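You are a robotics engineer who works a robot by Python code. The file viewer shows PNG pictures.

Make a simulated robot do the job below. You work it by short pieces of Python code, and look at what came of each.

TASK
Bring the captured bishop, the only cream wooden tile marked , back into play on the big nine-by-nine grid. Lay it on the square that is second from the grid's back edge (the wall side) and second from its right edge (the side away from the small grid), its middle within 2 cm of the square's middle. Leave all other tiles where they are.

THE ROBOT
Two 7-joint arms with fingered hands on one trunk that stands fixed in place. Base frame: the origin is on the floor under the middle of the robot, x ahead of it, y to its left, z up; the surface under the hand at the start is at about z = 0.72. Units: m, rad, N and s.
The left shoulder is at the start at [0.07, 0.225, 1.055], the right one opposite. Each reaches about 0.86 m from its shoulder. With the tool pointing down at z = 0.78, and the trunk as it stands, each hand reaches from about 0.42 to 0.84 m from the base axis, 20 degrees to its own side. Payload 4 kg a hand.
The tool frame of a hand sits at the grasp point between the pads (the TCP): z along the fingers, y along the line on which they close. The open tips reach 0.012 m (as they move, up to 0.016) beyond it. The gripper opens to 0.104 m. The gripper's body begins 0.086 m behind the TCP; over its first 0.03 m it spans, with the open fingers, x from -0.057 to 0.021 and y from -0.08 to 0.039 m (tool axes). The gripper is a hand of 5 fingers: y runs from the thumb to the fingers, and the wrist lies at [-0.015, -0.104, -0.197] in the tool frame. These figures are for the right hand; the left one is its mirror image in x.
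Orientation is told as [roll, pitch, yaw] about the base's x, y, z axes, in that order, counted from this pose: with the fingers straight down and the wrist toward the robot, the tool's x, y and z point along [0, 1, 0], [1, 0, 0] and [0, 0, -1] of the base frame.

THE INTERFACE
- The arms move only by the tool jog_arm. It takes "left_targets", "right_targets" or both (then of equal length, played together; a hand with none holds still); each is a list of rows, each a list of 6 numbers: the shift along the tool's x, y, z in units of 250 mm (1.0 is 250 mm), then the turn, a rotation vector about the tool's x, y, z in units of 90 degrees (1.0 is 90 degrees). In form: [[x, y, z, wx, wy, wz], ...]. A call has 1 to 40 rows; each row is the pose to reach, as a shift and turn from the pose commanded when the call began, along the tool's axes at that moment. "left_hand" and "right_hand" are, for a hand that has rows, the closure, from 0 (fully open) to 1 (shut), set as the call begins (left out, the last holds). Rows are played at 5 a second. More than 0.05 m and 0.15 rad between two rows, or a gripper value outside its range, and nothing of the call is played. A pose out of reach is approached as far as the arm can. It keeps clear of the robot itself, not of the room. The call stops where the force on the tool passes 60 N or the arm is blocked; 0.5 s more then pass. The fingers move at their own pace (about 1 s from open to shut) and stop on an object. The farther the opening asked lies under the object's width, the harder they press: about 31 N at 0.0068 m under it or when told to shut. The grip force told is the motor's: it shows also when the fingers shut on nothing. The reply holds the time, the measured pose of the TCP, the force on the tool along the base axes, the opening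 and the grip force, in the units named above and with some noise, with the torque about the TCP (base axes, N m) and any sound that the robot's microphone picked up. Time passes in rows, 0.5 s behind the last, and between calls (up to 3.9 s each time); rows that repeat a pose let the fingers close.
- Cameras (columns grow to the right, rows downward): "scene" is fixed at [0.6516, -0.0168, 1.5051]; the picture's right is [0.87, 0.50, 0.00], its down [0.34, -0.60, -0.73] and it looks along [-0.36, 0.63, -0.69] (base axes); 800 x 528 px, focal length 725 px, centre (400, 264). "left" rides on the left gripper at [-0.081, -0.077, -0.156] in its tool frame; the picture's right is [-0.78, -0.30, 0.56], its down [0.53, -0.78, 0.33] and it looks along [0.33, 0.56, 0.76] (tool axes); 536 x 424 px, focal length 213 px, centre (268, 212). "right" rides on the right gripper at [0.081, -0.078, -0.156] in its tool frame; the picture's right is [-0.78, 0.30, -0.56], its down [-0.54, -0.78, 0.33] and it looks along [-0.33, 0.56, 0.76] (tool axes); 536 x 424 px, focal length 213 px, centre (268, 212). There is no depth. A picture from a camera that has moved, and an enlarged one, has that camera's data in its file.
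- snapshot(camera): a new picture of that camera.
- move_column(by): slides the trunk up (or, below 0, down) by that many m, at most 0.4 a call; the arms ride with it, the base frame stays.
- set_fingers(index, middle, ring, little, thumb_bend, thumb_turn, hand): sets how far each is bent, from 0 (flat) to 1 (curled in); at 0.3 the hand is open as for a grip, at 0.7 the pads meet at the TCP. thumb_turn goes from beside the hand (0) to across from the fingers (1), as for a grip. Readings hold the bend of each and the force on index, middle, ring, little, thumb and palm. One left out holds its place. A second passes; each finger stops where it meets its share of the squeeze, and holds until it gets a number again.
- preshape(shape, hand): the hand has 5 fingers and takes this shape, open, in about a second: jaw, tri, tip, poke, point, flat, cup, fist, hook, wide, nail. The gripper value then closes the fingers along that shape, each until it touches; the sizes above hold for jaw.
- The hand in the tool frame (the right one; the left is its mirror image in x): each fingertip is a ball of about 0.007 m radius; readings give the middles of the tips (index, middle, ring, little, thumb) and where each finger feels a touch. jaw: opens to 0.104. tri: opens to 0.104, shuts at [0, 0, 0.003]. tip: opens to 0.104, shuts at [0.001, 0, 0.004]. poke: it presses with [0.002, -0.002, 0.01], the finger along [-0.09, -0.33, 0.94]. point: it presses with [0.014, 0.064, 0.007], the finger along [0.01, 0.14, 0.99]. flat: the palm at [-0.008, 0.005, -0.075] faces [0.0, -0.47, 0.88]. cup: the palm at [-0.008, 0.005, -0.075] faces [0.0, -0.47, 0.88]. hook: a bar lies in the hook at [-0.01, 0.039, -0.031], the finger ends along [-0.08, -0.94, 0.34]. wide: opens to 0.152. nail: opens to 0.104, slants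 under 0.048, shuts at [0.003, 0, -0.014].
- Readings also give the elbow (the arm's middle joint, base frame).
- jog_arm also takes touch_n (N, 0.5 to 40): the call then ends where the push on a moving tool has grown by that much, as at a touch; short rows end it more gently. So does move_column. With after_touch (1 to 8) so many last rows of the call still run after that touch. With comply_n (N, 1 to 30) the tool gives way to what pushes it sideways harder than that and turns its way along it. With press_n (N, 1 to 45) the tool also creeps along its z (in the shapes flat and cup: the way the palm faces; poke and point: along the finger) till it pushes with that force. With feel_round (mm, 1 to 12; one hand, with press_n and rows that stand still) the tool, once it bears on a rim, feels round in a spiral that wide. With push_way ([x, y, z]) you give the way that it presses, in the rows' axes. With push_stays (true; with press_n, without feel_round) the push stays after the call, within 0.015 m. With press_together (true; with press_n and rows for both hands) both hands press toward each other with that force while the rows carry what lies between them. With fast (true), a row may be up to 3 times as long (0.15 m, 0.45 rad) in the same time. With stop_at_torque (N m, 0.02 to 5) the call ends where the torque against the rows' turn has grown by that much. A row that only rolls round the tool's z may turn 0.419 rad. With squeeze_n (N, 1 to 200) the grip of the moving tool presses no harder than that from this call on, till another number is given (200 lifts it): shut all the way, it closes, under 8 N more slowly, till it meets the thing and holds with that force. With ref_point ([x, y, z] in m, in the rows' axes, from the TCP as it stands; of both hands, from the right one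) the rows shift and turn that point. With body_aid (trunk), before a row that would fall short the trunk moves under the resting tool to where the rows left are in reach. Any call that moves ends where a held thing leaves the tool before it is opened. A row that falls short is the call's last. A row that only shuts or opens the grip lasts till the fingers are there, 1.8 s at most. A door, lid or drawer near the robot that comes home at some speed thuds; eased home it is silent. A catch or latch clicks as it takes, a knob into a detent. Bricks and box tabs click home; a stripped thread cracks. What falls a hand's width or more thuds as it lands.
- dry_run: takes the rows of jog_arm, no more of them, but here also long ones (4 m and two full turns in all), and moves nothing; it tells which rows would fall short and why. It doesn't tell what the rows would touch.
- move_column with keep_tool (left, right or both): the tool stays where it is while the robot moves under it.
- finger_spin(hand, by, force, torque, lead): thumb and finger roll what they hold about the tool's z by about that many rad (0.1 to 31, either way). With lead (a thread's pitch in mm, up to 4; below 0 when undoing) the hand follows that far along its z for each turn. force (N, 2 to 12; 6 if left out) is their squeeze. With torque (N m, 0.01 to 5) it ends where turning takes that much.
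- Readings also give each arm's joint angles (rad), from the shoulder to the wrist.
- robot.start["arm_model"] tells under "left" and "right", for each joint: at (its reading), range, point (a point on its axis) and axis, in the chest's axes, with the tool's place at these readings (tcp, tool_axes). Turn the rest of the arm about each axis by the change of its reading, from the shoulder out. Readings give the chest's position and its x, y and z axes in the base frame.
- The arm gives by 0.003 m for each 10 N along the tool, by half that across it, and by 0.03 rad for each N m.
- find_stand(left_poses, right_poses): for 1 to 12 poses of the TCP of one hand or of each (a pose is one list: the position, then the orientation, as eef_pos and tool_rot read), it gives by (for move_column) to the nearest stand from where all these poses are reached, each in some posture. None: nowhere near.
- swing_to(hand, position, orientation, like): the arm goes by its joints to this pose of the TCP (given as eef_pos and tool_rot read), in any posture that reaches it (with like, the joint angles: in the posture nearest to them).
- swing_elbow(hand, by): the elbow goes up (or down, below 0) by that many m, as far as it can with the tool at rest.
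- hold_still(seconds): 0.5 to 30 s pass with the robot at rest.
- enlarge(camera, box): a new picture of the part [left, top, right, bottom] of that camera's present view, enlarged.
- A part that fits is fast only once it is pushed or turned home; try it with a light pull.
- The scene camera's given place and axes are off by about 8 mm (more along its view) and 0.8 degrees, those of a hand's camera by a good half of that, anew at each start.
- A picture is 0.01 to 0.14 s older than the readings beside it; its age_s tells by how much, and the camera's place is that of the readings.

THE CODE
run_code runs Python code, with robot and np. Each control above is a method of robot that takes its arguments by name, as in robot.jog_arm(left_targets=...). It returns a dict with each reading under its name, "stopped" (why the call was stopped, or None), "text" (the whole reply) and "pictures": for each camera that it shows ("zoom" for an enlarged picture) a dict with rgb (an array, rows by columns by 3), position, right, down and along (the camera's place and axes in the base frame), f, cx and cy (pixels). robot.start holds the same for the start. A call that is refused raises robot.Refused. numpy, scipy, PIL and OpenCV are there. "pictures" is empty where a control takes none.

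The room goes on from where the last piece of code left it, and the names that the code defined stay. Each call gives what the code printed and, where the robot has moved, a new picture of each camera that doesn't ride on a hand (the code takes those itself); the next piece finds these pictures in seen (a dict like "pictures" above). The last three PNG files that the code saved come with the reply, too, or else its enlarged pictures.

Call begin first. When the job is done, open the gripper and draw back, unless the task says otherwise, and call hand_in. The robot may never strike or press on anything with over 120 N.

Request:
begin()

```text
The code runs in /workdir/runs/start0.
time: 0.0
left_eef_pos: [0.3971, 0.4671, 0.9585]
left_tool_rot: [0.001, 0.001, 0.002]
left_ft_force: [0.9, 0.3, 0.0]
left_moment: [0.01, -0.03, 0.0]
left_opening: 0.104
left_grip_force: 0.1
left_shape: jaw
left_bend: [0.3, 0.3, 0.3, 0.3, 0.3, 0.97]
left_finger forces: [0.0, 0.0, 0.0, 0.0, 0.0, 0.1]
left_fingertips: [[-0.0057, 0.0572, 0.0028], [0.0109, 0.0592, 0.0043], [0.0283, 0.0602, 0.0003], [0.043, 0.0568, -0.0183], [0.0, -0.059, 0.0017]]
left_joint angles: [-0.138, 1.204, 0.806, 2.093, 1.342, -1.688, 0.244]
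left_elbow: [0.0698, 0.5372, 0.9497]
right_eef_pos: [0.5311, 0.0972, 0.9178]
right_tool_rot: [-0.002, -0.001, 0.001]
right_ft_force: [-0.4, -0.3, 0.6]
right_moment: [0.02, 0.02, 0.02]
right_opening: 0.1036
right_grip_force: 0.0
right_shape: jaw
right_bend: [0.3, 0.3, 0.3, 0.3, 0.3, 0.97]
right_finger forces: [0.0, 0.1, 0.0, 0.0, 0.1, 0.1]
right_fingertips: [[0.0055, 0.0578, 0.0031], [-0.0115, 0.0584, 0.0044], [-0.0277, 0.0594, 0.0006], [-0.0425, 0.057, -0.0192], [0.0004, -0.0592, 0.002]]
right_joint angles: [1.831, 0.063, -1.674, 1.602, -1.962, 1.463, -1.562]
right_elbow: [0.3921, -0.2247, 1.1355]
trunk travel left (down, up): [-0.55, 0.39]
chest position: [-0.0002, 0.0013, 1.0555]
chest axes: [[1.0, 0.0004, -0.0001], [-0.0004, 1.0, -0.0002], [0.0001, 0.0002, 1.0]]
at 0 s; pictures: scene
```

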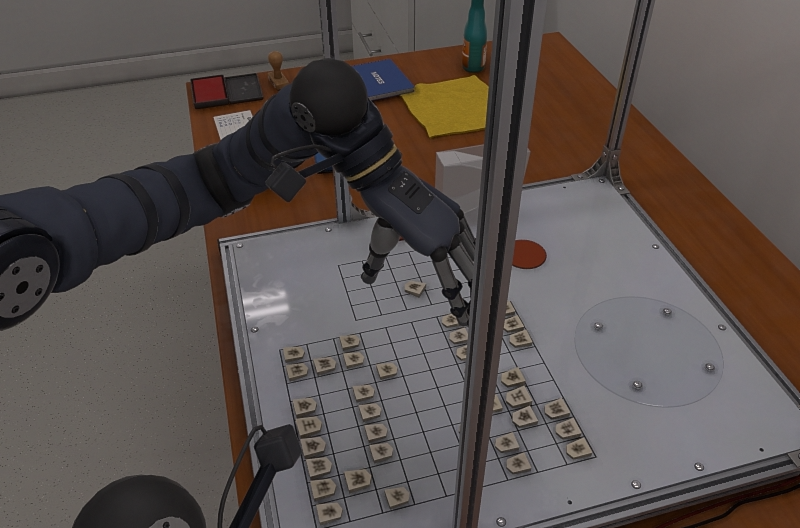

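```python
from PIL import Image
import cv2
print(robot.start.keys())
print(robot.start['arm_model'])
def save(p,name,scale=1):
    im=Image.fromarray(np.asarray(p['rgb']).astype(np.uint8))
    if scale!=1: im=im.resize((int(im.width*scale),int(im.height*scale)),Image.LANCZOS)
    im.save(name)
r=robot.snapshot(camera='right'); pr=r['pictures']['right']; save(pr,'r.png',2)
print({k:v for k,v in pr.items() if k!='rgb'})
r=robot.snapshot(camera='left'); pl=r['pictures']['left']; save(pl,'l.png',2)
print({k:v for k,v in pl.items() if k!='rgb'})
r=robot.enlarge(camera='scene',box=[320,230,520,362]); pz=r['pictures']['zoom']; save(pz,'z.png')
print({k:v for k,v in pz.items() if k!='rgb'}, pz['rgb'].shape)
```

```text
dict_keys(['stopped', 'text', 'time', 'left_eef_pos', 'left_tool_rot', 'left_ft_force', 'left_moment', 'left_opening', 'left_grip_force', 'left_shape', 'left_bend', 'left_finger forces', 'left_fingertips', 'left_joint angles', 'left_elbow', 'right_eef_pos', 'right_tool_rot', 'right_ft_force', 'right_moment', 'right_opening', 'right_grip_force', 'right_shape', 'right_bend', 'right_finger forces', 'right_fingertips', 'right_joint angles', 'right_elbow', 'trunk travel left (down, up)', 'chest position', 'chest axes', 'pictures', 'arm_model'])
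{'left': {'at': [-0.13875, 1.20375, 0.80687, 2.09317, 1.34146, -1.68773, 0.24522], 'range': [[-1.15192, 2.96706], [-0.40143, 2.56563], [-2.56563, 2.56563], [0.03491, 2.51327], [-2.86234, 2.86234], [-2.00713, 2.00713], [-3.00197, 3.00197]], 'point': [[0.0698, 0.1548, 0.0001], [0.0698, 0.2248, 0.0001], [0.0649, 0.3172, -0.035], [0.0691, 0.538, -0.1057], [0.1453, 0.5328, -0.0393], [0.2927, 0.4819, 0.1025], [0.3258, 0.4819, 0.0586]], 'axis': [[0.0, -1.0, -0.0002], [0.9904, 0.0, -0.1381], [0.0496, -0.9335, 0.3553], [0.626, -0.2481, -0.7393], [-0.6991, 0.2413, -0.673], [-0.194, -0.97, -0.1462], [-0.6019, 0.0, 0.7986]], 'slides': [False, False, False, False, False, False, False], 'tcp': [0.3972, 0.467, -0.0947], 'tool_axes': [[0.0001, 1.0, 0.0001], [1.0, -0.0001, 0.0001], [0.0001, 0.0001, -1.0]]}, 'right': {'at': [1.83085, 0.06266, -1.67412, 1.60151, -1.96175, 1.46293, -1.56137], 'range': [[-1.15192, 2.96706], [-0.40143, 2.56563], [-2.56563, 2.56563], [0.03491, 2.51327], [-2.86234, 2.86234], [-2.00713, 2.00713], [-3.00197, 3.00197]], 'point': [[0.0698, -0.1552, 0.0], [0.0698, -0.2252, 0.0], [0.1653, -0.2315, 0.0254], [0.3898, -0.2261, 0.0831], [0.4148, -0.1281, 0.0791], [0.4269, 0.0815, 0.0599], [0.46, 0.0815, 0.016]], 'axis': [[0.0, -1.0, -0.0002], [0.2573, 0.0002, -0.9663], [0.9644, -0.0627, 0.2568], [-0.2497, 0.1027, 0.9629], [0.0571, 0.9942, -0.0912], [-0.7986, -0.0094, -0.6019], [0.6019, 0.0005, -0.7986]], 'slides': [False, False, False, False, False, False, False], 'tcp': [0.5313, 0.0966, -0.1373], 'tool_axes': [[-0.0003, 1.0, 0.0004], [1.0, 0.0003, 0.0001], [0.0001, 0.0004, -1.0]]}}
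{'position': array([0.454 , 0.1783, 1.0723]), 'right': array([ 0.2967, -0.7754,  0.5573]), 'down': array([-0.7758, -0.536 , -0.3328]), 'along': array([ 0.5568, -0.3336, -0.7607]), 'f': 213.0, 'cx': 268.0, 'cy': 212.0, 'age_s': 0.086}
{'position': array([0.3205, 0.3867, 1.1147]), 'right': array([-0.2972, -0.7759, -0.5565]), 'down': array([-0.7768,  0.5354, -0.3317]), 'along': array([ 0.5552,  0.3336, -0.7618]), 'f': 213.0, 'cx': 268.0, 'cy': 212.0, 'age_s': 0.071}
{'position': array([ 0.6516, -0.0168,  1.5051]), 'right': array([0.8674, 0.4976, 0.    ]), 'down': array([ 0.3425, -0.5971, -0.7254]), 'along': array([-0.3609,  0.6292, -0.6884]), 'f': 2901.3, 'cx': 320.0, 'cy': 136.0, 'age_s': 0.086} (528, 800, 3)
at 0 s; pictures: r.png, l.png, z.png
```

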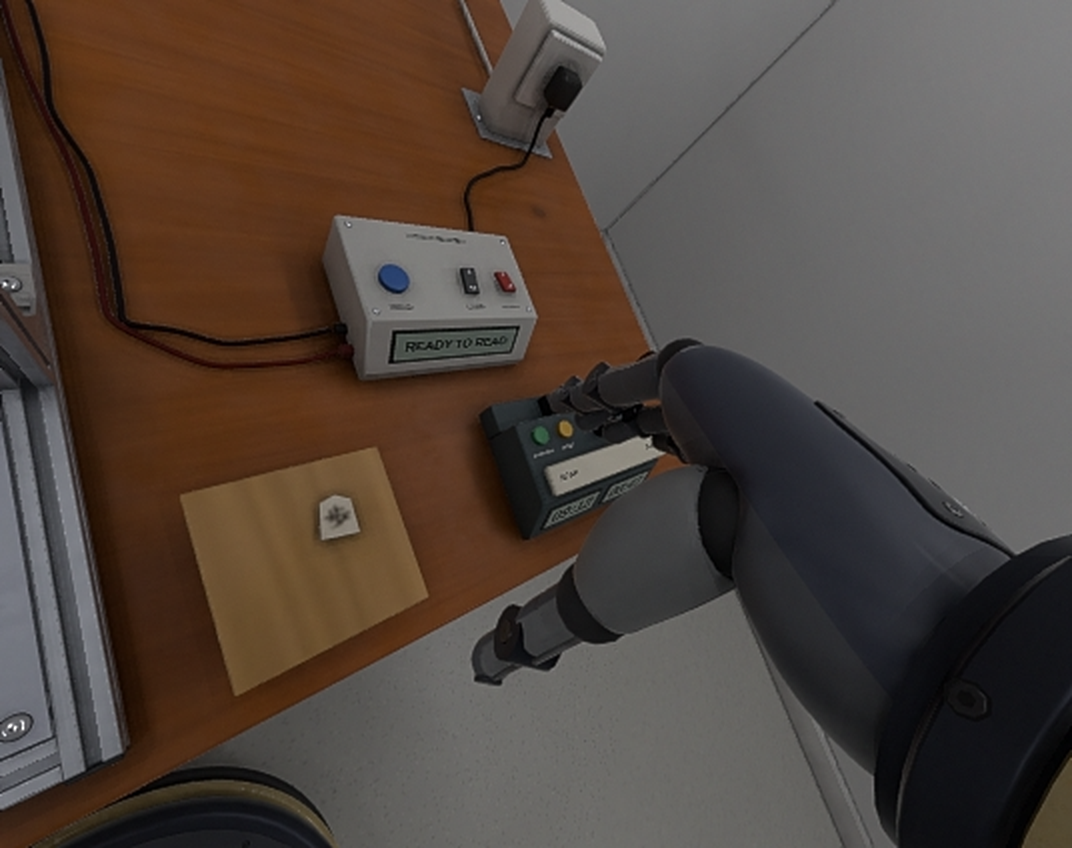

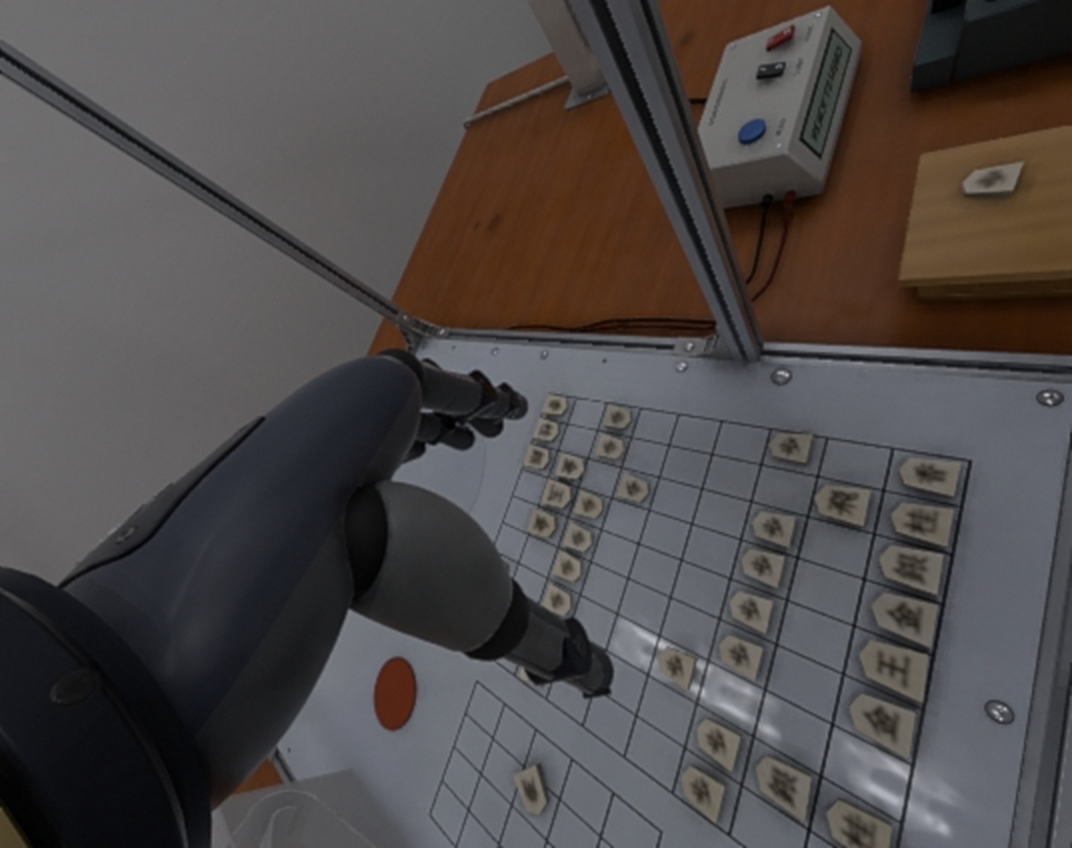

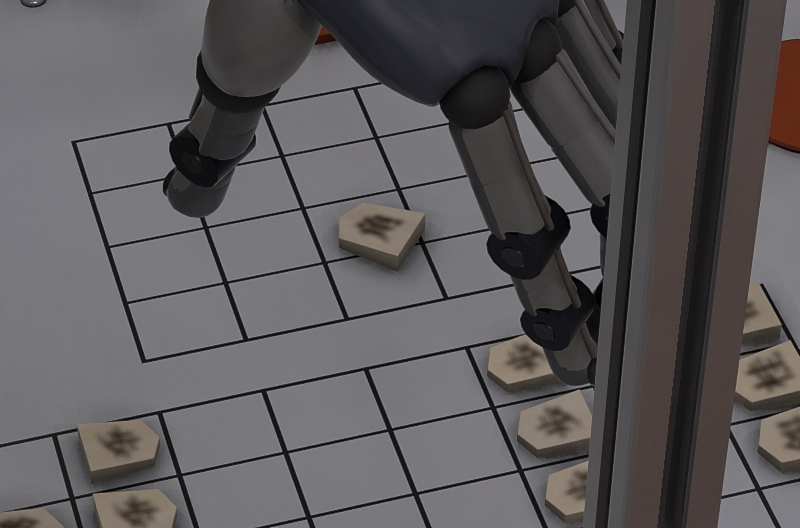

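```python
r=robot.enlarge(camera='scene',box=[385,265,445,305]); save(r['pictures']['zoom'],'z1.png')
r=robot.enlarge(camera='right',box=[140,232,200,282]); save(r['pictures']['zoom'],'z2.png')
r=robot.enlarge(camera='left',box=[225,360,305,424]); save(r['pictures']['zoom'],'z3.png')
```

```text
at 0 s; pictures: z1.png, z2.png, z3.png
```

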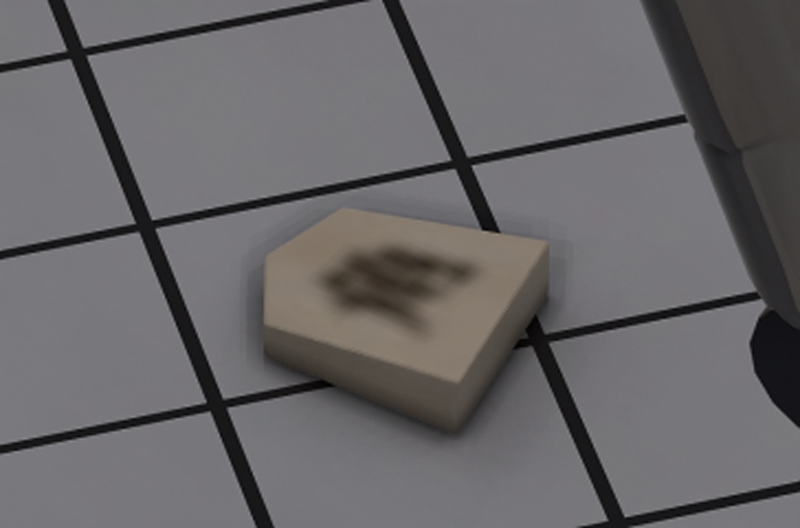

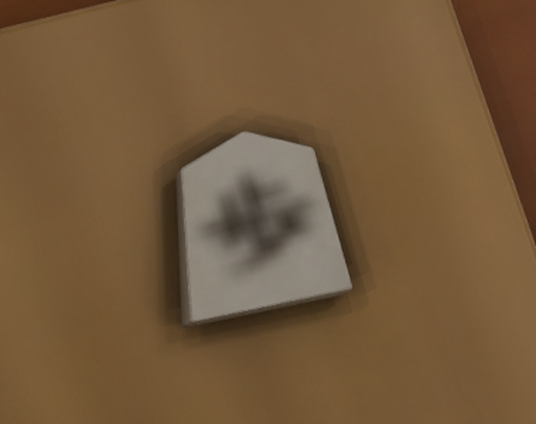

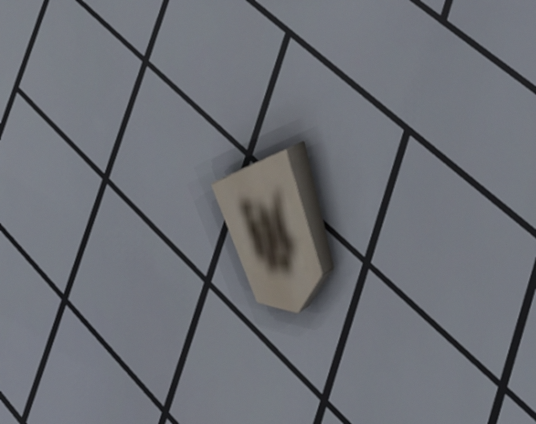

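```python
def ray(p,u,v):
    d=np.array(p['along'])+np.array(p['right'])*(u-p['cx'])/p['f']+np.array(p['down'])*(v-p['cy'])/p['f']
    return np.array(p['position']),d/np.linalg.norm(d)
def hit(p,u,v,z):
    o,d=ray(p,u,v); return o+d*(z-o[2])/d[2]
def proj(p,X):
    X=np.asarray(X)-np.array(p['position']); w=X@np.array(p['along'])
    return np.stack([p['cx']+p['f']*(X@np.array(p['right']))/w, p['cy']+p['f']*(X@np.array(p['down']))/w],-1)
def tri(*obs):
    A=np.zeros((3,3));b=np.zeros(3)
    R=[ray(*o) for o in obs]
    for o,d in R:
        M=np.eye(3)-np.outer(d,d);A+=M;b+=M@o
    X=np.linalg.solve(A,b)
    return X,[np.linalg.norm(np.cross(X-o,d)) for o,d in R]
ps=robot.snapshot(camera='scene')['pictures']['scene']
save(ps,'s.png',2)
print(tri((ps,415,287),(pl,265,395)))
print(tri((ps,530,254),(pl,197.5,346.5)))
print(tri((ps,579,447),(pl,277,202)))
def top(p,z,x0,x1,y0,y1,res=0.0007):
    xs=np.arange(x1,x0,-res); ys=np.arange(y1,y0,-res)
    Y,X=np.meshgrid(ys,xs)
    uv=proj(p,np.stack([X,Y,np.full_like(X,z)],-1)).astype(np.float32)
    im=cv2.remap(np.ascontiguousarray(p['rgb']).astype(np.uint8),uv[...,0],uv[...,1],cv2.INTER_CUBIC)
    return im
def gridlab(im,x1,y1,res,step=0.05):
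    im=im.copy()
    h,w=im.shape[:2]
    for x in np.arange(np.floor(x1/step)*step,x1-h*res,-step):
        r=int(round((x1-x)/res)); cv2.line(im,(0,r),(12,r),(255,255,0),1); cv2.putText(im,'%.2f'%x,(14,r+4),0,0.4,(255,255,0),1)
    for y in np.arange(np.floor(y1/step)*step,y1-w*res,-step):
        c=int(round((y1-y)/res)); cv2.line(im,(c,0),(c,12),(255,255,0),1); cv2.putText(im,'%.2f'%y,(c-14,24),0,0.4,(255,255,0),1)
    return im
```

```text
(array([0.27628384, 0.69502188, 0.70229759]), [np.float64(0.008921913117884372), np.float64(0.008921913117884315)])
(array([0.40320491, 0.84377473, 0.71471466]), [np.float64(0.009655001506711268), np.float64(0.00965500150671139)])
(array([0.59976742, 0.51679936, 0.73928464]), [np.float64(0.004453888922632621), np.float64(0.0044538889226322384)])
at 0 s; pictures: s.png
```

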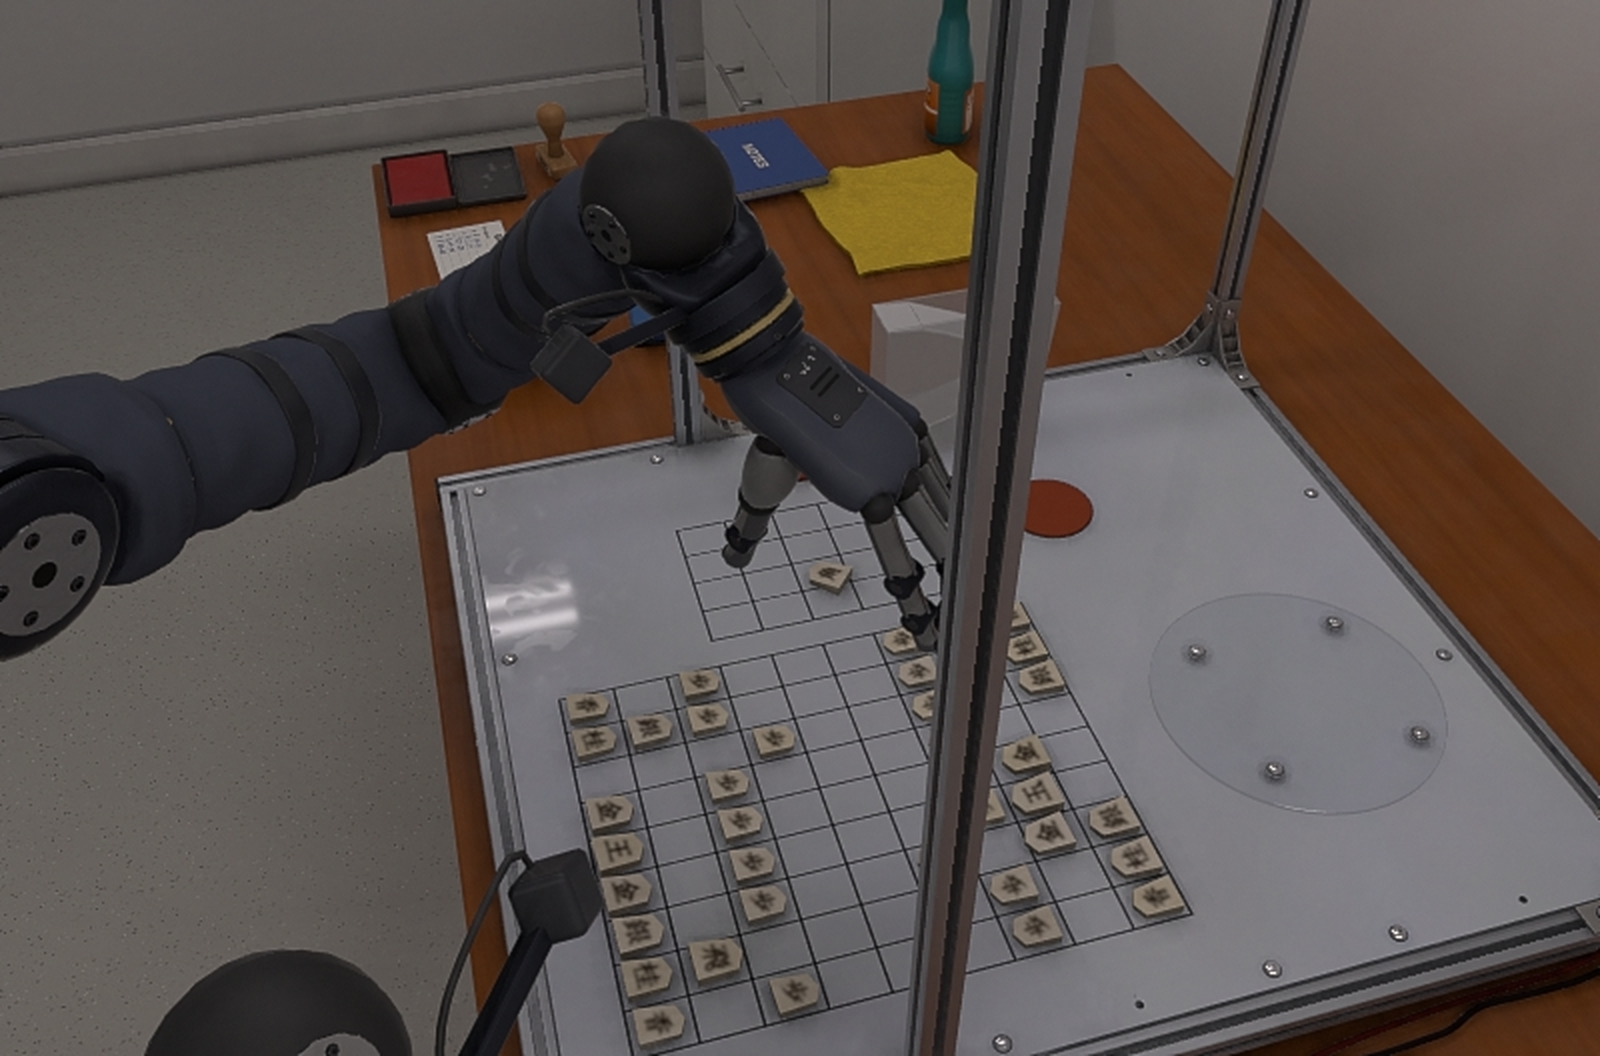

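```python
res=0.001
a=gridlab(top(ps,0.725,-0.1,0.95,0.05,1.15,res),0.95,1.15,res)
b=gridlab(top(pl,0.725,-0.1,0.95,0.05,1.15,res),0.95,1.15,res)
Image.fromarray(a).save('ta.png');Image.fromarray(b).save('tb.png')
```

```text
at 0 s; pictures: ta.png, tb.png
```

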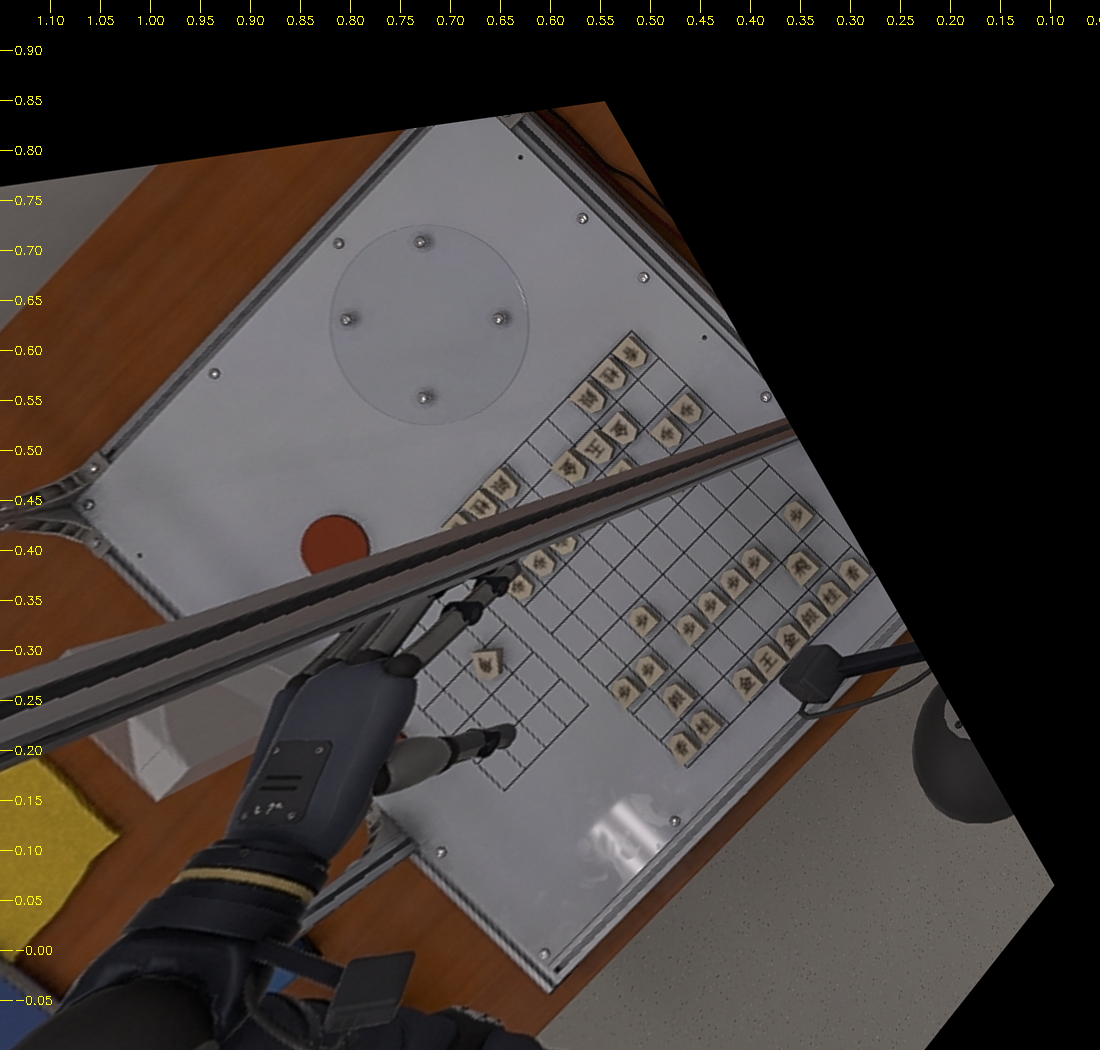

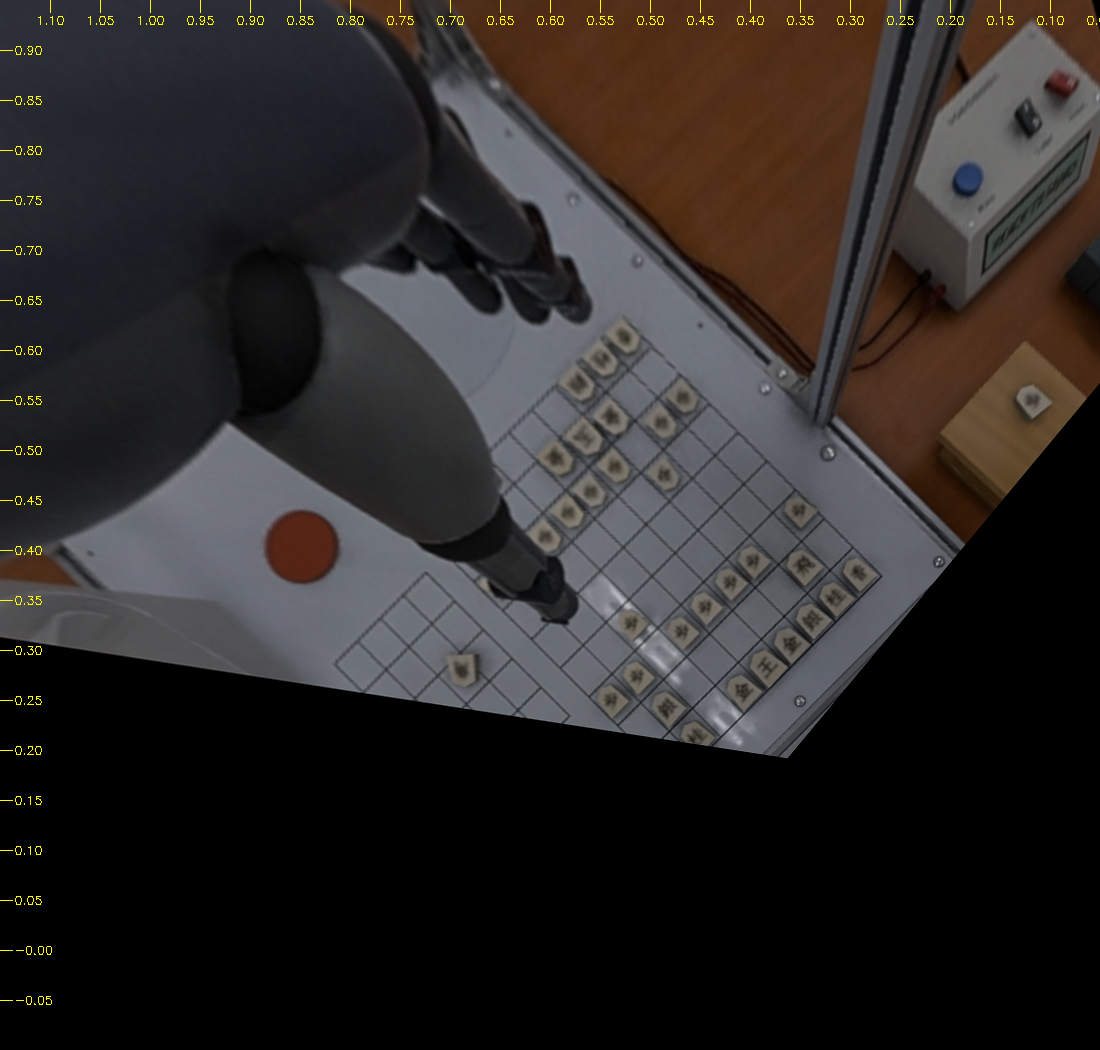

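```python
from scipy.spatial.transform import Rotation as Rot
R0=np.array([[0,1,0],[1,0,0],[0,0,-1.]]).T
def Rof(rpy): return Rot.from_euler('xyz',rpy).as_matrix()@R0
def rpyof(R): return Rot.from_matrix(R@R0.T).as_euler('xyz')
last=robot.snapshot(camera='left')
print(last['text'][:400]); print(last.keys())
def rows_to(p0,Ra,p1,Rb,step=0.02,astep=0.1,nmin=1):
    d=Ra.T@(np.asarray(p1)-p0); w=Rot.from_matrix(Ra.T@Rb).as_rotvec()
    n=int(max(nmin,np.ceil(np.linalg.norm(d)/step),np.ceil(np.linalg.norm(w)/astep)))
    return [list(map(float,np.r_[d*k/n/0.25,w*k/n/(np.pi/2)])) for k in range(1,n+1)]
P0=np.array(robot.start['left_eef_pos']);Rc=Rof(robot.start['left_tool_rot'])
for name,pos in (('tile',[0.283,0.675,0.745]),('tgt',[0.55,0.51,0.745])):
    for yaw in (-90,-45,0,45,90,135):
        rows=rows_to(P0,Rc,pos,Rof([0,0,np.radians(yaw)]),0.04,0.14)
        r=robot.dry_run(left_targets=rows)
        print(name,yaw,r['text'][:400].replace('\n',' | '))
```

```text
taken
dict_keys(['stopped', 'text', 'taken', 'pictures'])
tile -90 every row is in reach | left fingertips at the last pose, as now bent (base frame): [[0.278, 0.617, 0.743], [0.295, 0.616, 0.742], [0.312, 0.615, 0.746], [0.327, 0.618, 0.765], [0.284, 0.734, 0.744]]
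tile -45 every row is in reach | left fingertips at the last pose, as now bent (base frame): [[0.32, 0.63, 0.743], [0.333, 0.641, 0.742], [0.346, 0.652, 0.746], [0.354, 0.665, 0.765], [0.242, 0.717, 0.744]]
tile 0 every row is in reach | left fingertips at the last pose, as now bent (base frame): [[0.342, 0.669, 0.743], [0.343, 0.686, 0.742], [0.344, 0.703, 0.746], [0.341, 0.718, 0.765], [0.225, 0.675, 0.744]]
tile 45 every row is in reach | left fingertips at the last pose, as now bent (base frame): [[0.329, 0.712, 0.743], [0.318, 0.724, 0.742], [0.307, 0.737, 0.746], [0.294, 0.746, 0.765], [0.242, 0.633, 0.744]]
tile 90 every row is in reach | left fingertips at the last pose, as now bent (base frame): [[0.29, 0.733, 0.743], [0.273, 0.734, 0.742], [0.256, 0.735, 0.746], [0.241, 0.732, 0.765], [0.284, 0.616, 0.744]]
tile 135 every row is in reach | left fingertips at the last pose, as now bent (base frame): [[0.247, 0.72, 0.743], [0.234, 0.709, 0.742], [0.222, 0.698, 0.746], [0.213, 0.685, 0.765], [0.325, 0.633, 0.744]]
tgt -90 every row is in reach | left fingertips at the last pose, as now bent (base frame): [[0.544, 0.452, 0.744], [0.561, 0.451, 0.743], [0.578, 0.449, 0.747], [0.593, 0.452, 0.766], [0.551, 0.569, 0.745]]
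tgt -45 every row is in reach | left fingertips at the last pose, as now bent (base frame): [[0.587, 0.464, 0.744], [0.6, 0.476, 0.743], [0.613, 0.487, 0.747], [0.621, 0.5, 0.766], [0.509, 0.551, 0.745]]
tgt 0 every row is in reach | left fingertips at the last pose, as now bent (base frame): [[0.608, 0.503, 0.744], [0.61, 0.52, 0.743], [0.611, 0.537, 0.747], [0.608, 0.552, 0.766], [0.491, 0.51, 0.745]]
tgt 45 every row is in reach | left fingertips at the last pose, as now bent (base frame): [[0.596, 0.546, 0.744], [0.585, 0.559, 0.743], [0.573, 0.572, 0.747], [0.561, 0.58, 0.766], [0.509, 0.468, 0.745]]
tgt 90 every row is in reach | left fingertips at the last pose, as now bent (base frame): [[0.557, 0.568, 0.744], [0.54, 0.569, 0.743], [0.523, 0.57, 0.747], [0.508, 0.567, 0.766], [0.55, 0.451, 0.745]]
tgt 135 every row is in reach | left fingertips at the last pose, as now bent (base frame): [[0.514, 0.555, 0.744], [0.501, 0.544, 0.743], [0.488, 0.532, 0.747], [0.48, 0.52, 0.766], [0.592, 0.468, 0.745]]
at 0 s; pictures: scene
```

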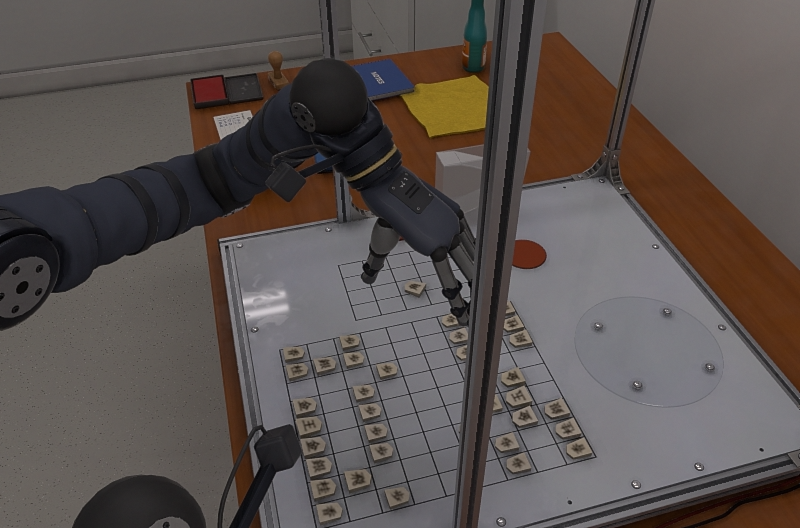

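```python
S={'p':P0.copy(),'R':Rc.copy(),'last':robot.start}
def show(r,keys=('left_eef_pos','left_tool_rot','left_ft_force','left_opening','left_grip_force','left_elbow')):
    print('stopped:',r['stopped'],'| t',r['time'],'|',' '.join('%s=%s'%(k.replace('left_',''),r[k]) for k in keys))
    if 'sound' in r['text'].lower() or 'heard' in r['text'].lower(): print(r['text'])
def go(pos=None,yaw=None,R=None,step=0.02,astep=0.08,nmin=1,hold=0,quiet=False,**kw):
    pos=S['p'] if pos is None else np.array(pos,float)
    if R is None: R=S['R'] if yaw is None else Rof([0,0,np.radians(yaw)])
    rows=rows_to(S['p'],S['R'],pos,R,step,astep,nmin)
    rows+= [rows[-1]]*hold
    r=robot.jog_arm(left_targets=rows,**kw)
    S['last']=r
    if r['stopped'] is None and np.linalg.norm(np.array(r['left_eef_pos'])-pos)<0.006 and 'press_n' not in kw:
        S['p']=pos.copy();S['R']=R.copy()
    else:
        S['p']=np.array(r['left_eef_pos']);S['R']=R.copy() if np.linalg.norm(Rot.from_matrix(R.T@Rof(r['left_tool_rot'])).as_rotvec())<0.02 else Rof(r['left_tool_rot'])
        print('NOTE',r['text'][:300])
    if not quiet: show(r)
    return r
AM=robot.start['arm_model']['left']
def fk(q,chest):
    T=np.eye(4);pts=[]
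    for i in range(7):
        a=np.array(AM['axis'][i]);a=a/np.linalg.norm(a);p=np.array(AM['point'][i])
        pts.append((T@np.r_[p,1])[:3]+chest)
        M=np.eye(4);M[:3,:3]=Rot.from_rotvec(a*(q[i]-AM['at'][i])).as_matrix();M[:3,3]=p-M[:3,:3]@p
        T=T@M
    pts.append((T@np.r_[AM['tcp'],1])[:3]+chest)
    return np.array(pts)
views=[pl]
def snap(name=None,keep=True):
    p=robot.snapshot(camera='left')['pictures']['left']
    if keep: views.append(p)
    if name: save(p,name,2)
    return p
r=robot.preshape(shape='nail',hand='left'); print(r['text'])
go([0.37,0.52,0.96],yaw=45,hold=2)
snap('l.png')
print(fk(S['last']['left_joint angles'],np.array(S['last']['chest position'])).round(3))
```

```text
time: 0.9
left_eef_pos: [0.3972, 0.4672, 0.9585]
left_tool_rot: [0.001, 0.001, 0.002]
left_ft_force: [-0.4, 0.2, -0.4]
left_moment: [-0.02, 0.01, -0.01]
left_opening: 0.103
left_grip_force: 0.0
left_shape: nail
left_bend: [0.31, 0.9, 0.92, 0.92, 0.3, 0.97]
left_finger forces: [0.0, 0.0, 0.0, 0.0, 0.0, 0.0]
left_fingertips: [[-0.0014, 0.0584, 0.0028], [0.0089, -0.0035, -0.0425], [0.0245, -0.0079, -0.0495], [0.0371, -0.0089, -0.0555], [0.0, -0.059, 0.0017]]
left_joint angles: [-0.14, 1.203, 0.808, 2.093, 1.34, -1.688, 0.244]
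left_elbow: [0.0698, 0.5372, 0.9497]
right_eef_pos: [0.5314, 0.097, 0.9179]
right_tool_rot: [-0.002, -0.001, 0.001]
right_ft_force: [0.7, 0.0, 0.4]
right_moment: [0.01, 0.02, 0.01]
right_opening: 0.1036
right_grip_force: 0.1
right_shape: jaw
right_bend: [0.3, 0.3, 0.3, 0.3, 0.3, 0.97]
right_finger forces: [0.1, 0.1, 0.0, 0.0, 0.0, 0.1]
right_fingertips: [[0.0055, 0.0578, 0.0031], [-0.0115, 0.0584, 0.0044], [-0.0277, 0.0594, 0.0006], [-0.0425, 0.057, -0.0192], [0.0004, -0.0592, 0.002]]
right_joint angles: [1.831, 0.063, -1.674, 1.6, -1.962, 1.463, -1.562]
right_elbow: [0.3921, -0.2247, 1.1355]
trunk travel left (down, up): [-0.55, 0.39]
chest position: [-0.0003, 0.0012, 1.0555]
chest axes: [[1.0, -0.0001, -0.0001], [0.0001, 1.0, -0.0002], [0.0001, 0.0002, 1.0]]
stopped: None | t 3.6 | eef_pos=[0.3703, 0.5211, 0.9611] tool_rot=[0.002, -0.002, 0.782] ft_force=[-0.2, 1.1, -0.1] opening=0.1039 grip_force=0.1 elbow=[0.062, 0.5417, 0.9677]
[[0.07  0.155 1.052]
 [0.07  0.225 1.052]
 [0.062 0.319 1.023]
 [0.059 0.543 0.965]
 [0.137 0.528 1.028]
 [0.286 0.456 1.159]
 [0.309 0.48  1.115]
 [0.37  0.52  0.962]]
at 4 s; pictures: scene, l.png
```

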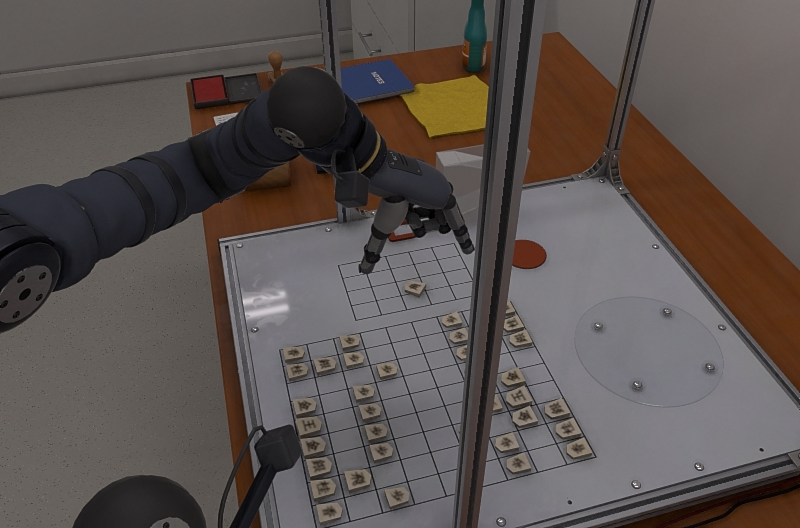

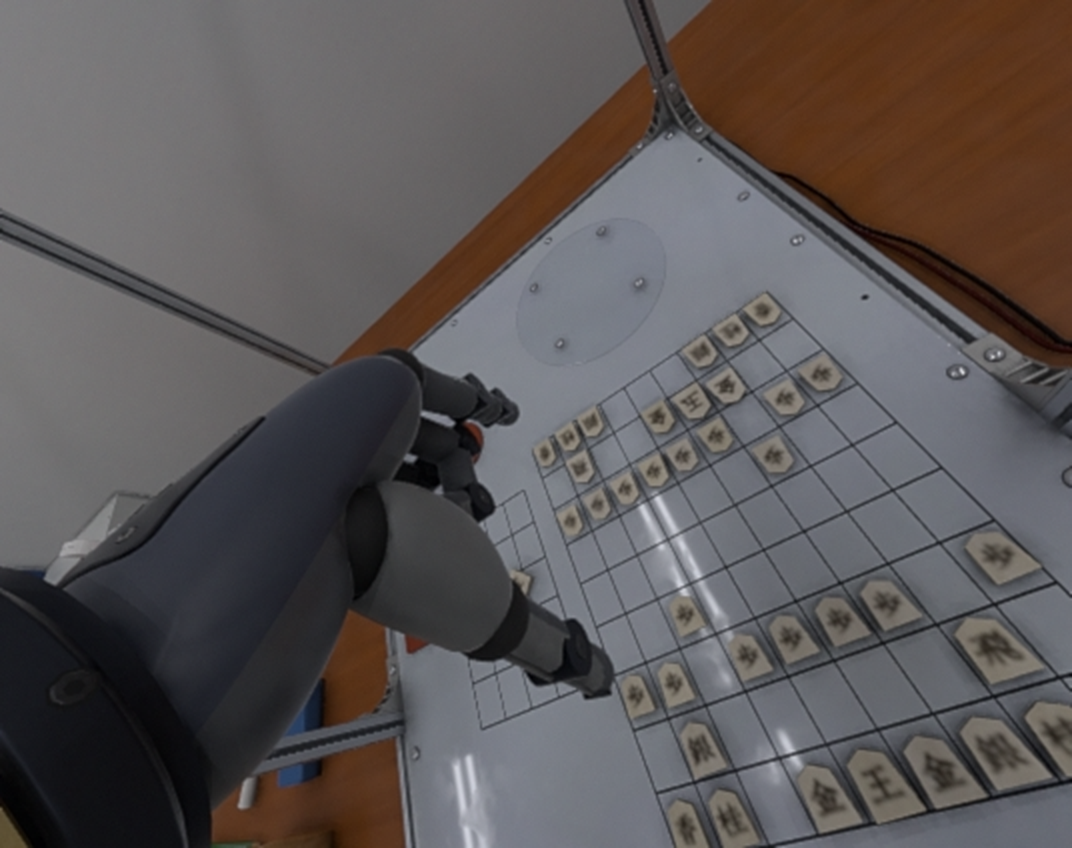

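```python
go([0.33,0.64,0.90],yaw=70,hold=3); snap('l1.png')
print(fk(S['last']['left_joint angles'],np.array(S['last']['chest position'])).round(3))
go([0.33,0.64,0.88],yaw=10,hold=3); snap('l2.png')
go([0.42,0.55,0.88],yaw=-40,hold=3); snap('l3.png')
print(fk(S['last']['left_joint angles'],np.array(S['last']['chest position'])).round(3), S['last']['left_joint angles'])
```

```text
stopped: None | t 5.7 | eef_pos=[0.33, 0.6396, 0.8997] tool_rot=[-0.002, 0.001, 1.22] ft_force=[-0.3, 0.1, -0.2] opening=0.1039 grip_force=0.1 elbow=[0.02, 0.5249, 0.927]
[[0.069 0.155 1.056]
 [0.069 0.225 1.056]
 [0.05  0.313 1.014]
 [0.02  0.525 0.927]
 [0.105 0.546 0.979]
 [0.279 0.547 1.097]
 [0.291 0.578 1.054]
 [0.33  0.64  0.9  ]]
stopped: None | t 9.2 | eef_pos=[0.3311, 0.6399, 0.8815] tool_rot=[0.0, -0.002, 0.168] ft_force=[0.1, -0.1, -0.2] opening=0.1039 grip_force=0.1 elbow=[0.0017, 0.5127, 0.9005]
stopped: None | t 12.1 | eef_pos=[0.4193, 0.5505, 0.881] tool_rot=[-0.005, -0.006, -0.697] ft_force=[0.5, 0.9, 0.0] opening=0.1039 grip_force=0.1 elbow=[0.0659, 0.5483, 0.9812]
[[0.071 0.155 1.055]
 [0.071 0.225 1.055]
 [0.064 0.321 1.031]
 [0.067 0.548 0.982]
 [0.156 0.587 1.01 ]
 [0.35  0.63  1.079]
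 [0.376 0.609 1.036]
 [0.421 0.55  0.883]] [-0.274, 1.318, 0.644, 1.515, 1.798, -1.487, -0.848]
at 12 s; pictures: scene, l1.png, l2.png, l3.png
```

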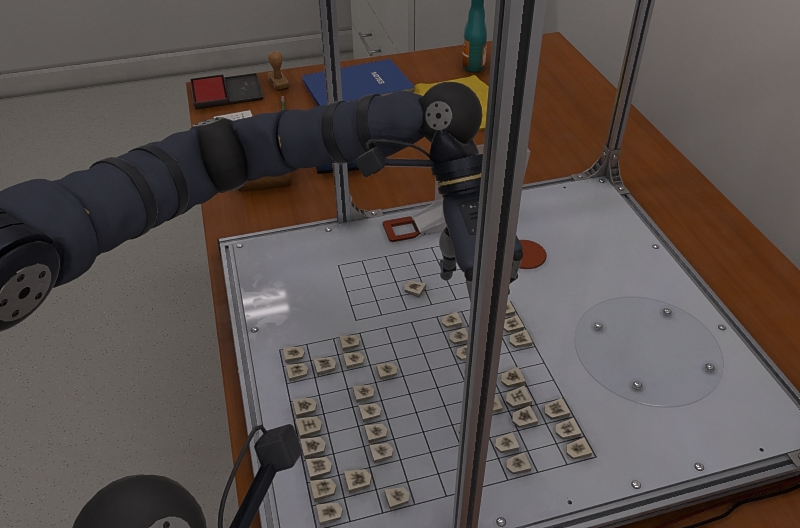

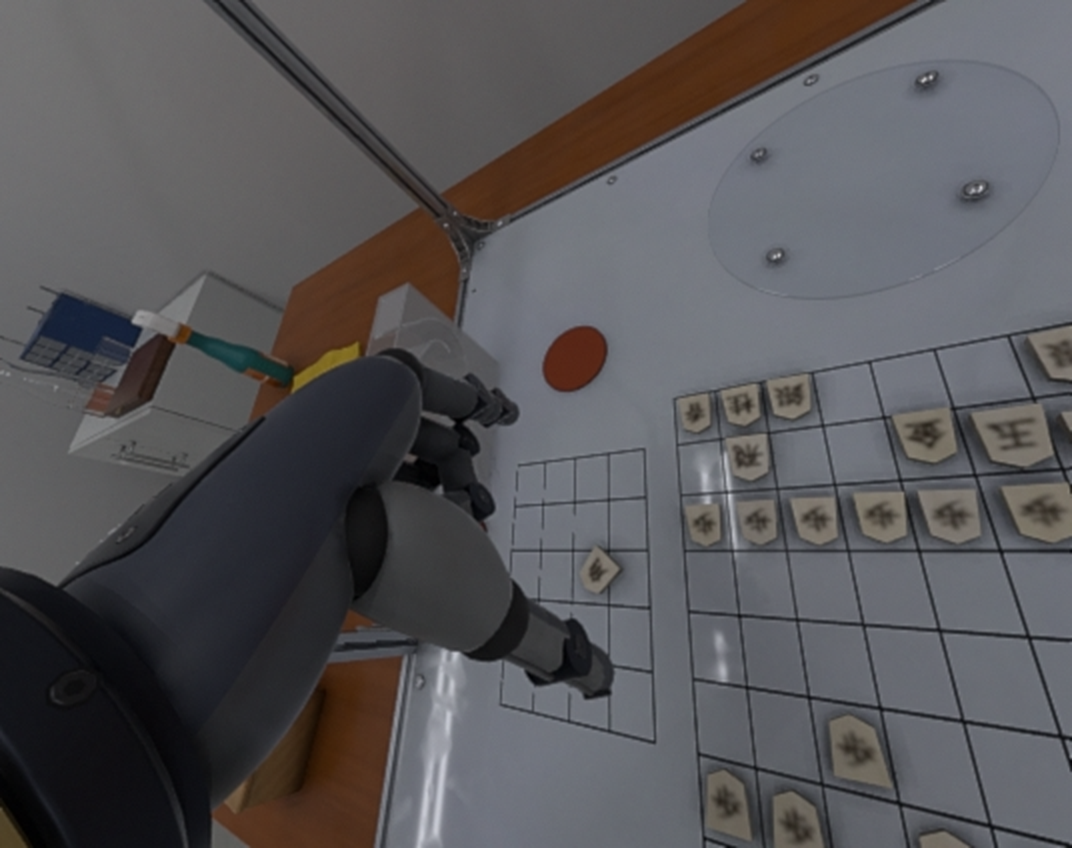

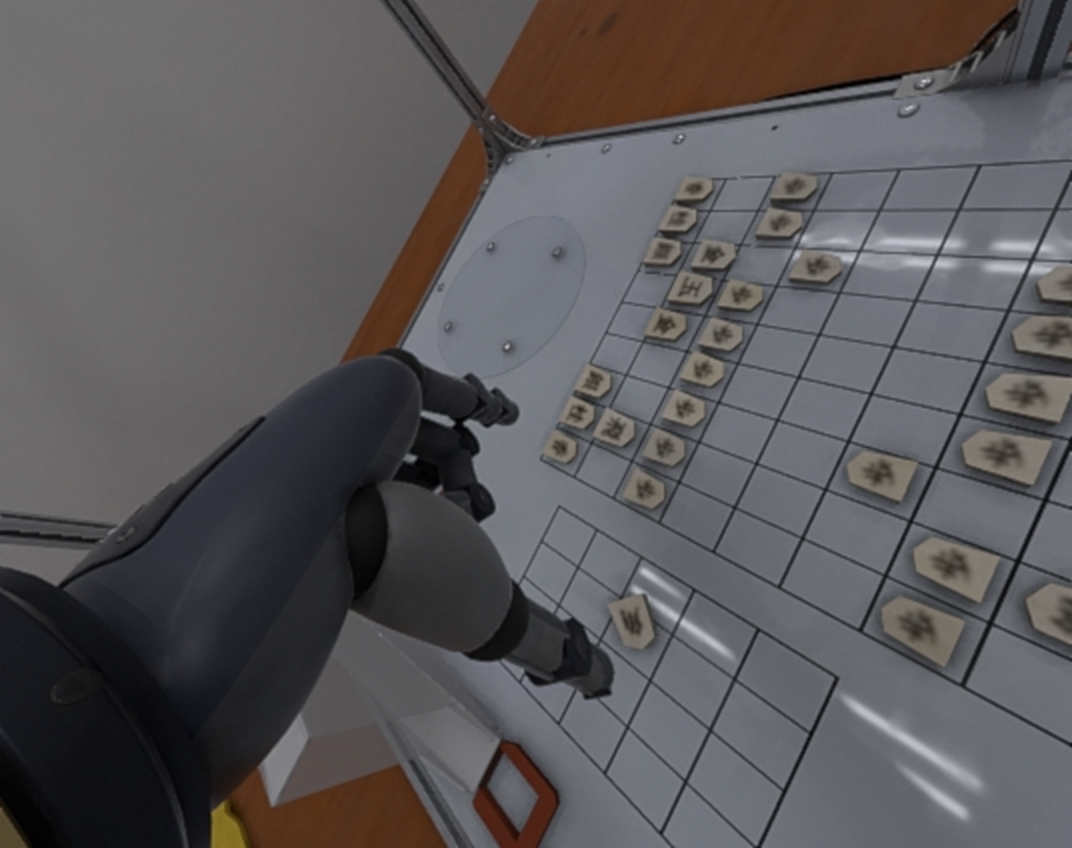

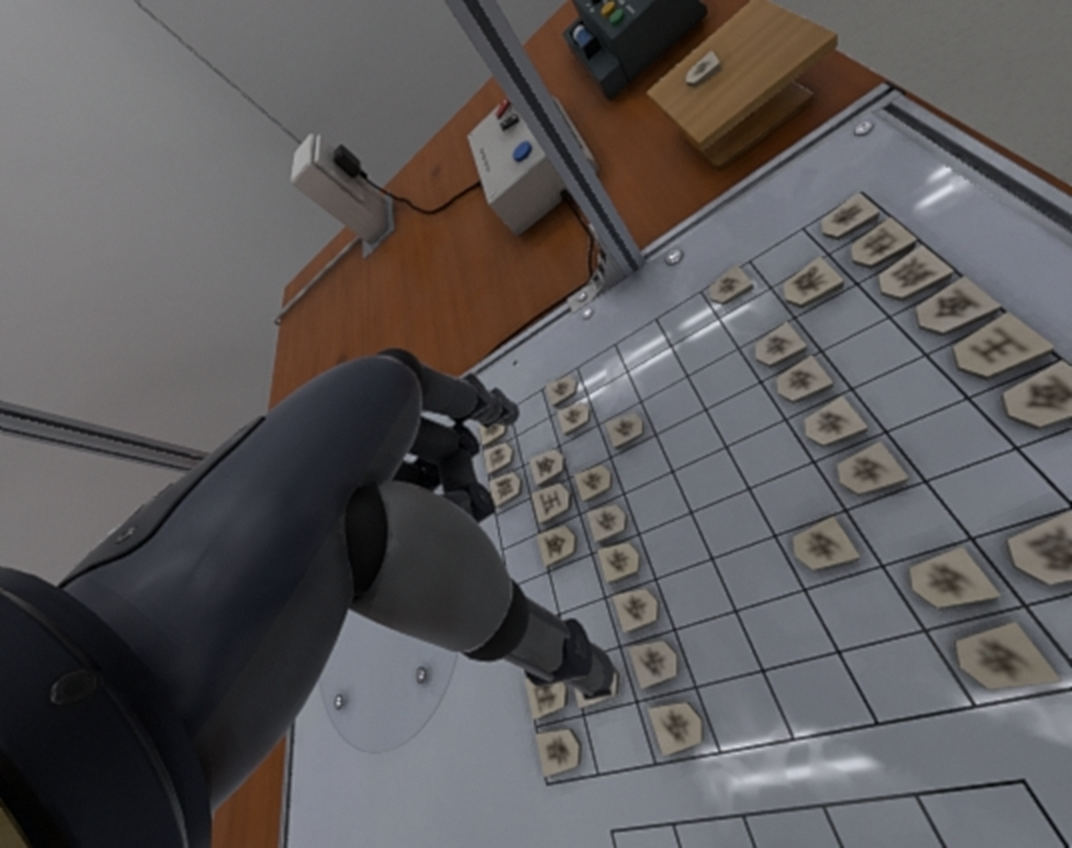

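```python
from scipy.optimize import least_squares
from scipy.ndimage import map_coordinates, gaussian_filter
obs=[(0,9,9,970,461),(0,8,9,893,449),(0,7,9,826,438),(0,4,0,583,722),(0,5,0,625,755),(0,6,0,673,791),(0,7,0,730,833),
(1,0,9,768,291),(1,0,0,533,446),(1,4,0,582,583),(1,4,9,894,422),(1,5,9,940,469),(1,8,0,655,795),
(2,0,0,674,398),(2,1,0,678,444),(2,3,0,686,551),(2,4,0,690,612),(2,5,0,694,680),(2,6,0,699,755),(2,0,3,812,372),(2,0,4,871,361),(2,0,5,935,350),
(3,0,0,541,459),(3,3,0,661,522),(3,4,0,715,551),(3,5,0,781,585),(3,6,0,862,627),(3,7,0,965,681),(3,4,9,897,170),(3,5,9,978,165),
(4,0,0,547,783),(4,1,0,597,774),(4,2,0,656,763),(4,3,0,719,751),(4,4,0,793,738),(4,5,0,877,723),(4,6,0,973,705),(4,9,9,862,193),(4,8,9,805,229),(4,7,9,751,262)]
def G(g,i,j,h=0):
    th=g[3];b=np.array([np.cos(th),np.sin(th),0]);r=np.array([np.sin(th),-np.cos(th),0])
    i=np.asarray(i,float)[...,None];j=np.asarray(j,float)[...,None]
    return np.array(g[:3])+b*(4.5-i)*g[4]+r*(j-4.5)*g[5]+np.array([0,0,h])
def corr(p,c):
    M=np.array([p['right'],p['down'],p['along']],float).T
    U,_,Vt=np.linalg.svd(M);M=U@Vt
    M2=M@Rot.from_rotvec(c[3:6]).as_matrix()
    q=dict(p);q['position']=np.array(p['position'])+M@c[:3];q['right'],q['down'],q['along']=M2.T
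    return q
def resf(x):
    g=x[:6];c=x[6:12];V=[corr(v,c) for v in views[:5]]
    e=[proj(V[k],G(g,i,j))-np.array([u,v])/2 for k,i,j,u,v in obs]
    return np.r_[np.ravel(e),c[:3]/0.005*0.5,c[3:]/0.008*0.5]
x0=np.r_[0.4,0.5,0.73,np.pi/4,0.038,0.032,np.zeros(6)]
sol=least_squares(resf,x0,x_scale=0.01)
print(sol.x.round(4),np.degrees(sol.x[3]));print(np.abs(sol.fun).max(),sol.fun.std())
print(sol.fun[:-6].reshape(-1,2).round(1).tolist())
g=sol.x[:6];cc=sol.x[6:]
print('target',G(g,1.5,7.5))
```

```text
[ 4.010e-01  4.940e-01  7.528e-01  7.939e-01  3.740e-02  2.970e-02
  3.000e-04 -3.100e-03  6.400e-03  6.000e-04 -7.700e-03 -4.300e-03] 45.48812443281082
1.8187650874967858 0.6072562199352014
[[-0.4, -0.2], [-0.7, -0.3], [-0.0, 0.0], [-0.3, 1.2], [-0.5, 0.2], [-0.3, 0.1], [-0.4, 0.2], [-1.5, 0.5], [-0.0, 1.5], [-0.2, -0.0], [0.6, -0.2], [0.1, -1.3], [1.3, -1.2], [0.9, 0.3], [0.5, 0.4], [0.1, -0.0], [0.3, 0.1], [0.6, -0.0], [0.7, 0.2], [0.6, -0.0], [-0.5, -0.0], [-0.3, -0.7], [-0.2, -0.4], [-1.1, -0.3], [-0.9, -0.2], [-0.9, 0.4], [-0.7, 1.2], [-0.5, 1.8], [0.8, 0.1], [0.6, 0.3], [-0.5, -0.2], [0.2, -0.5], [-0.5, -0.3], [0.4, -0.3], [0.2, -0.5], [0.3, -0.8], [1.1, -0.8], [0.7, 0.1], [-0.3, 0.3], [-0.0, 0.3]]
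target [0.54302922 0.51149386 0.7527704 ]
at 12 s; pictures: none, as the robot has not moved
```

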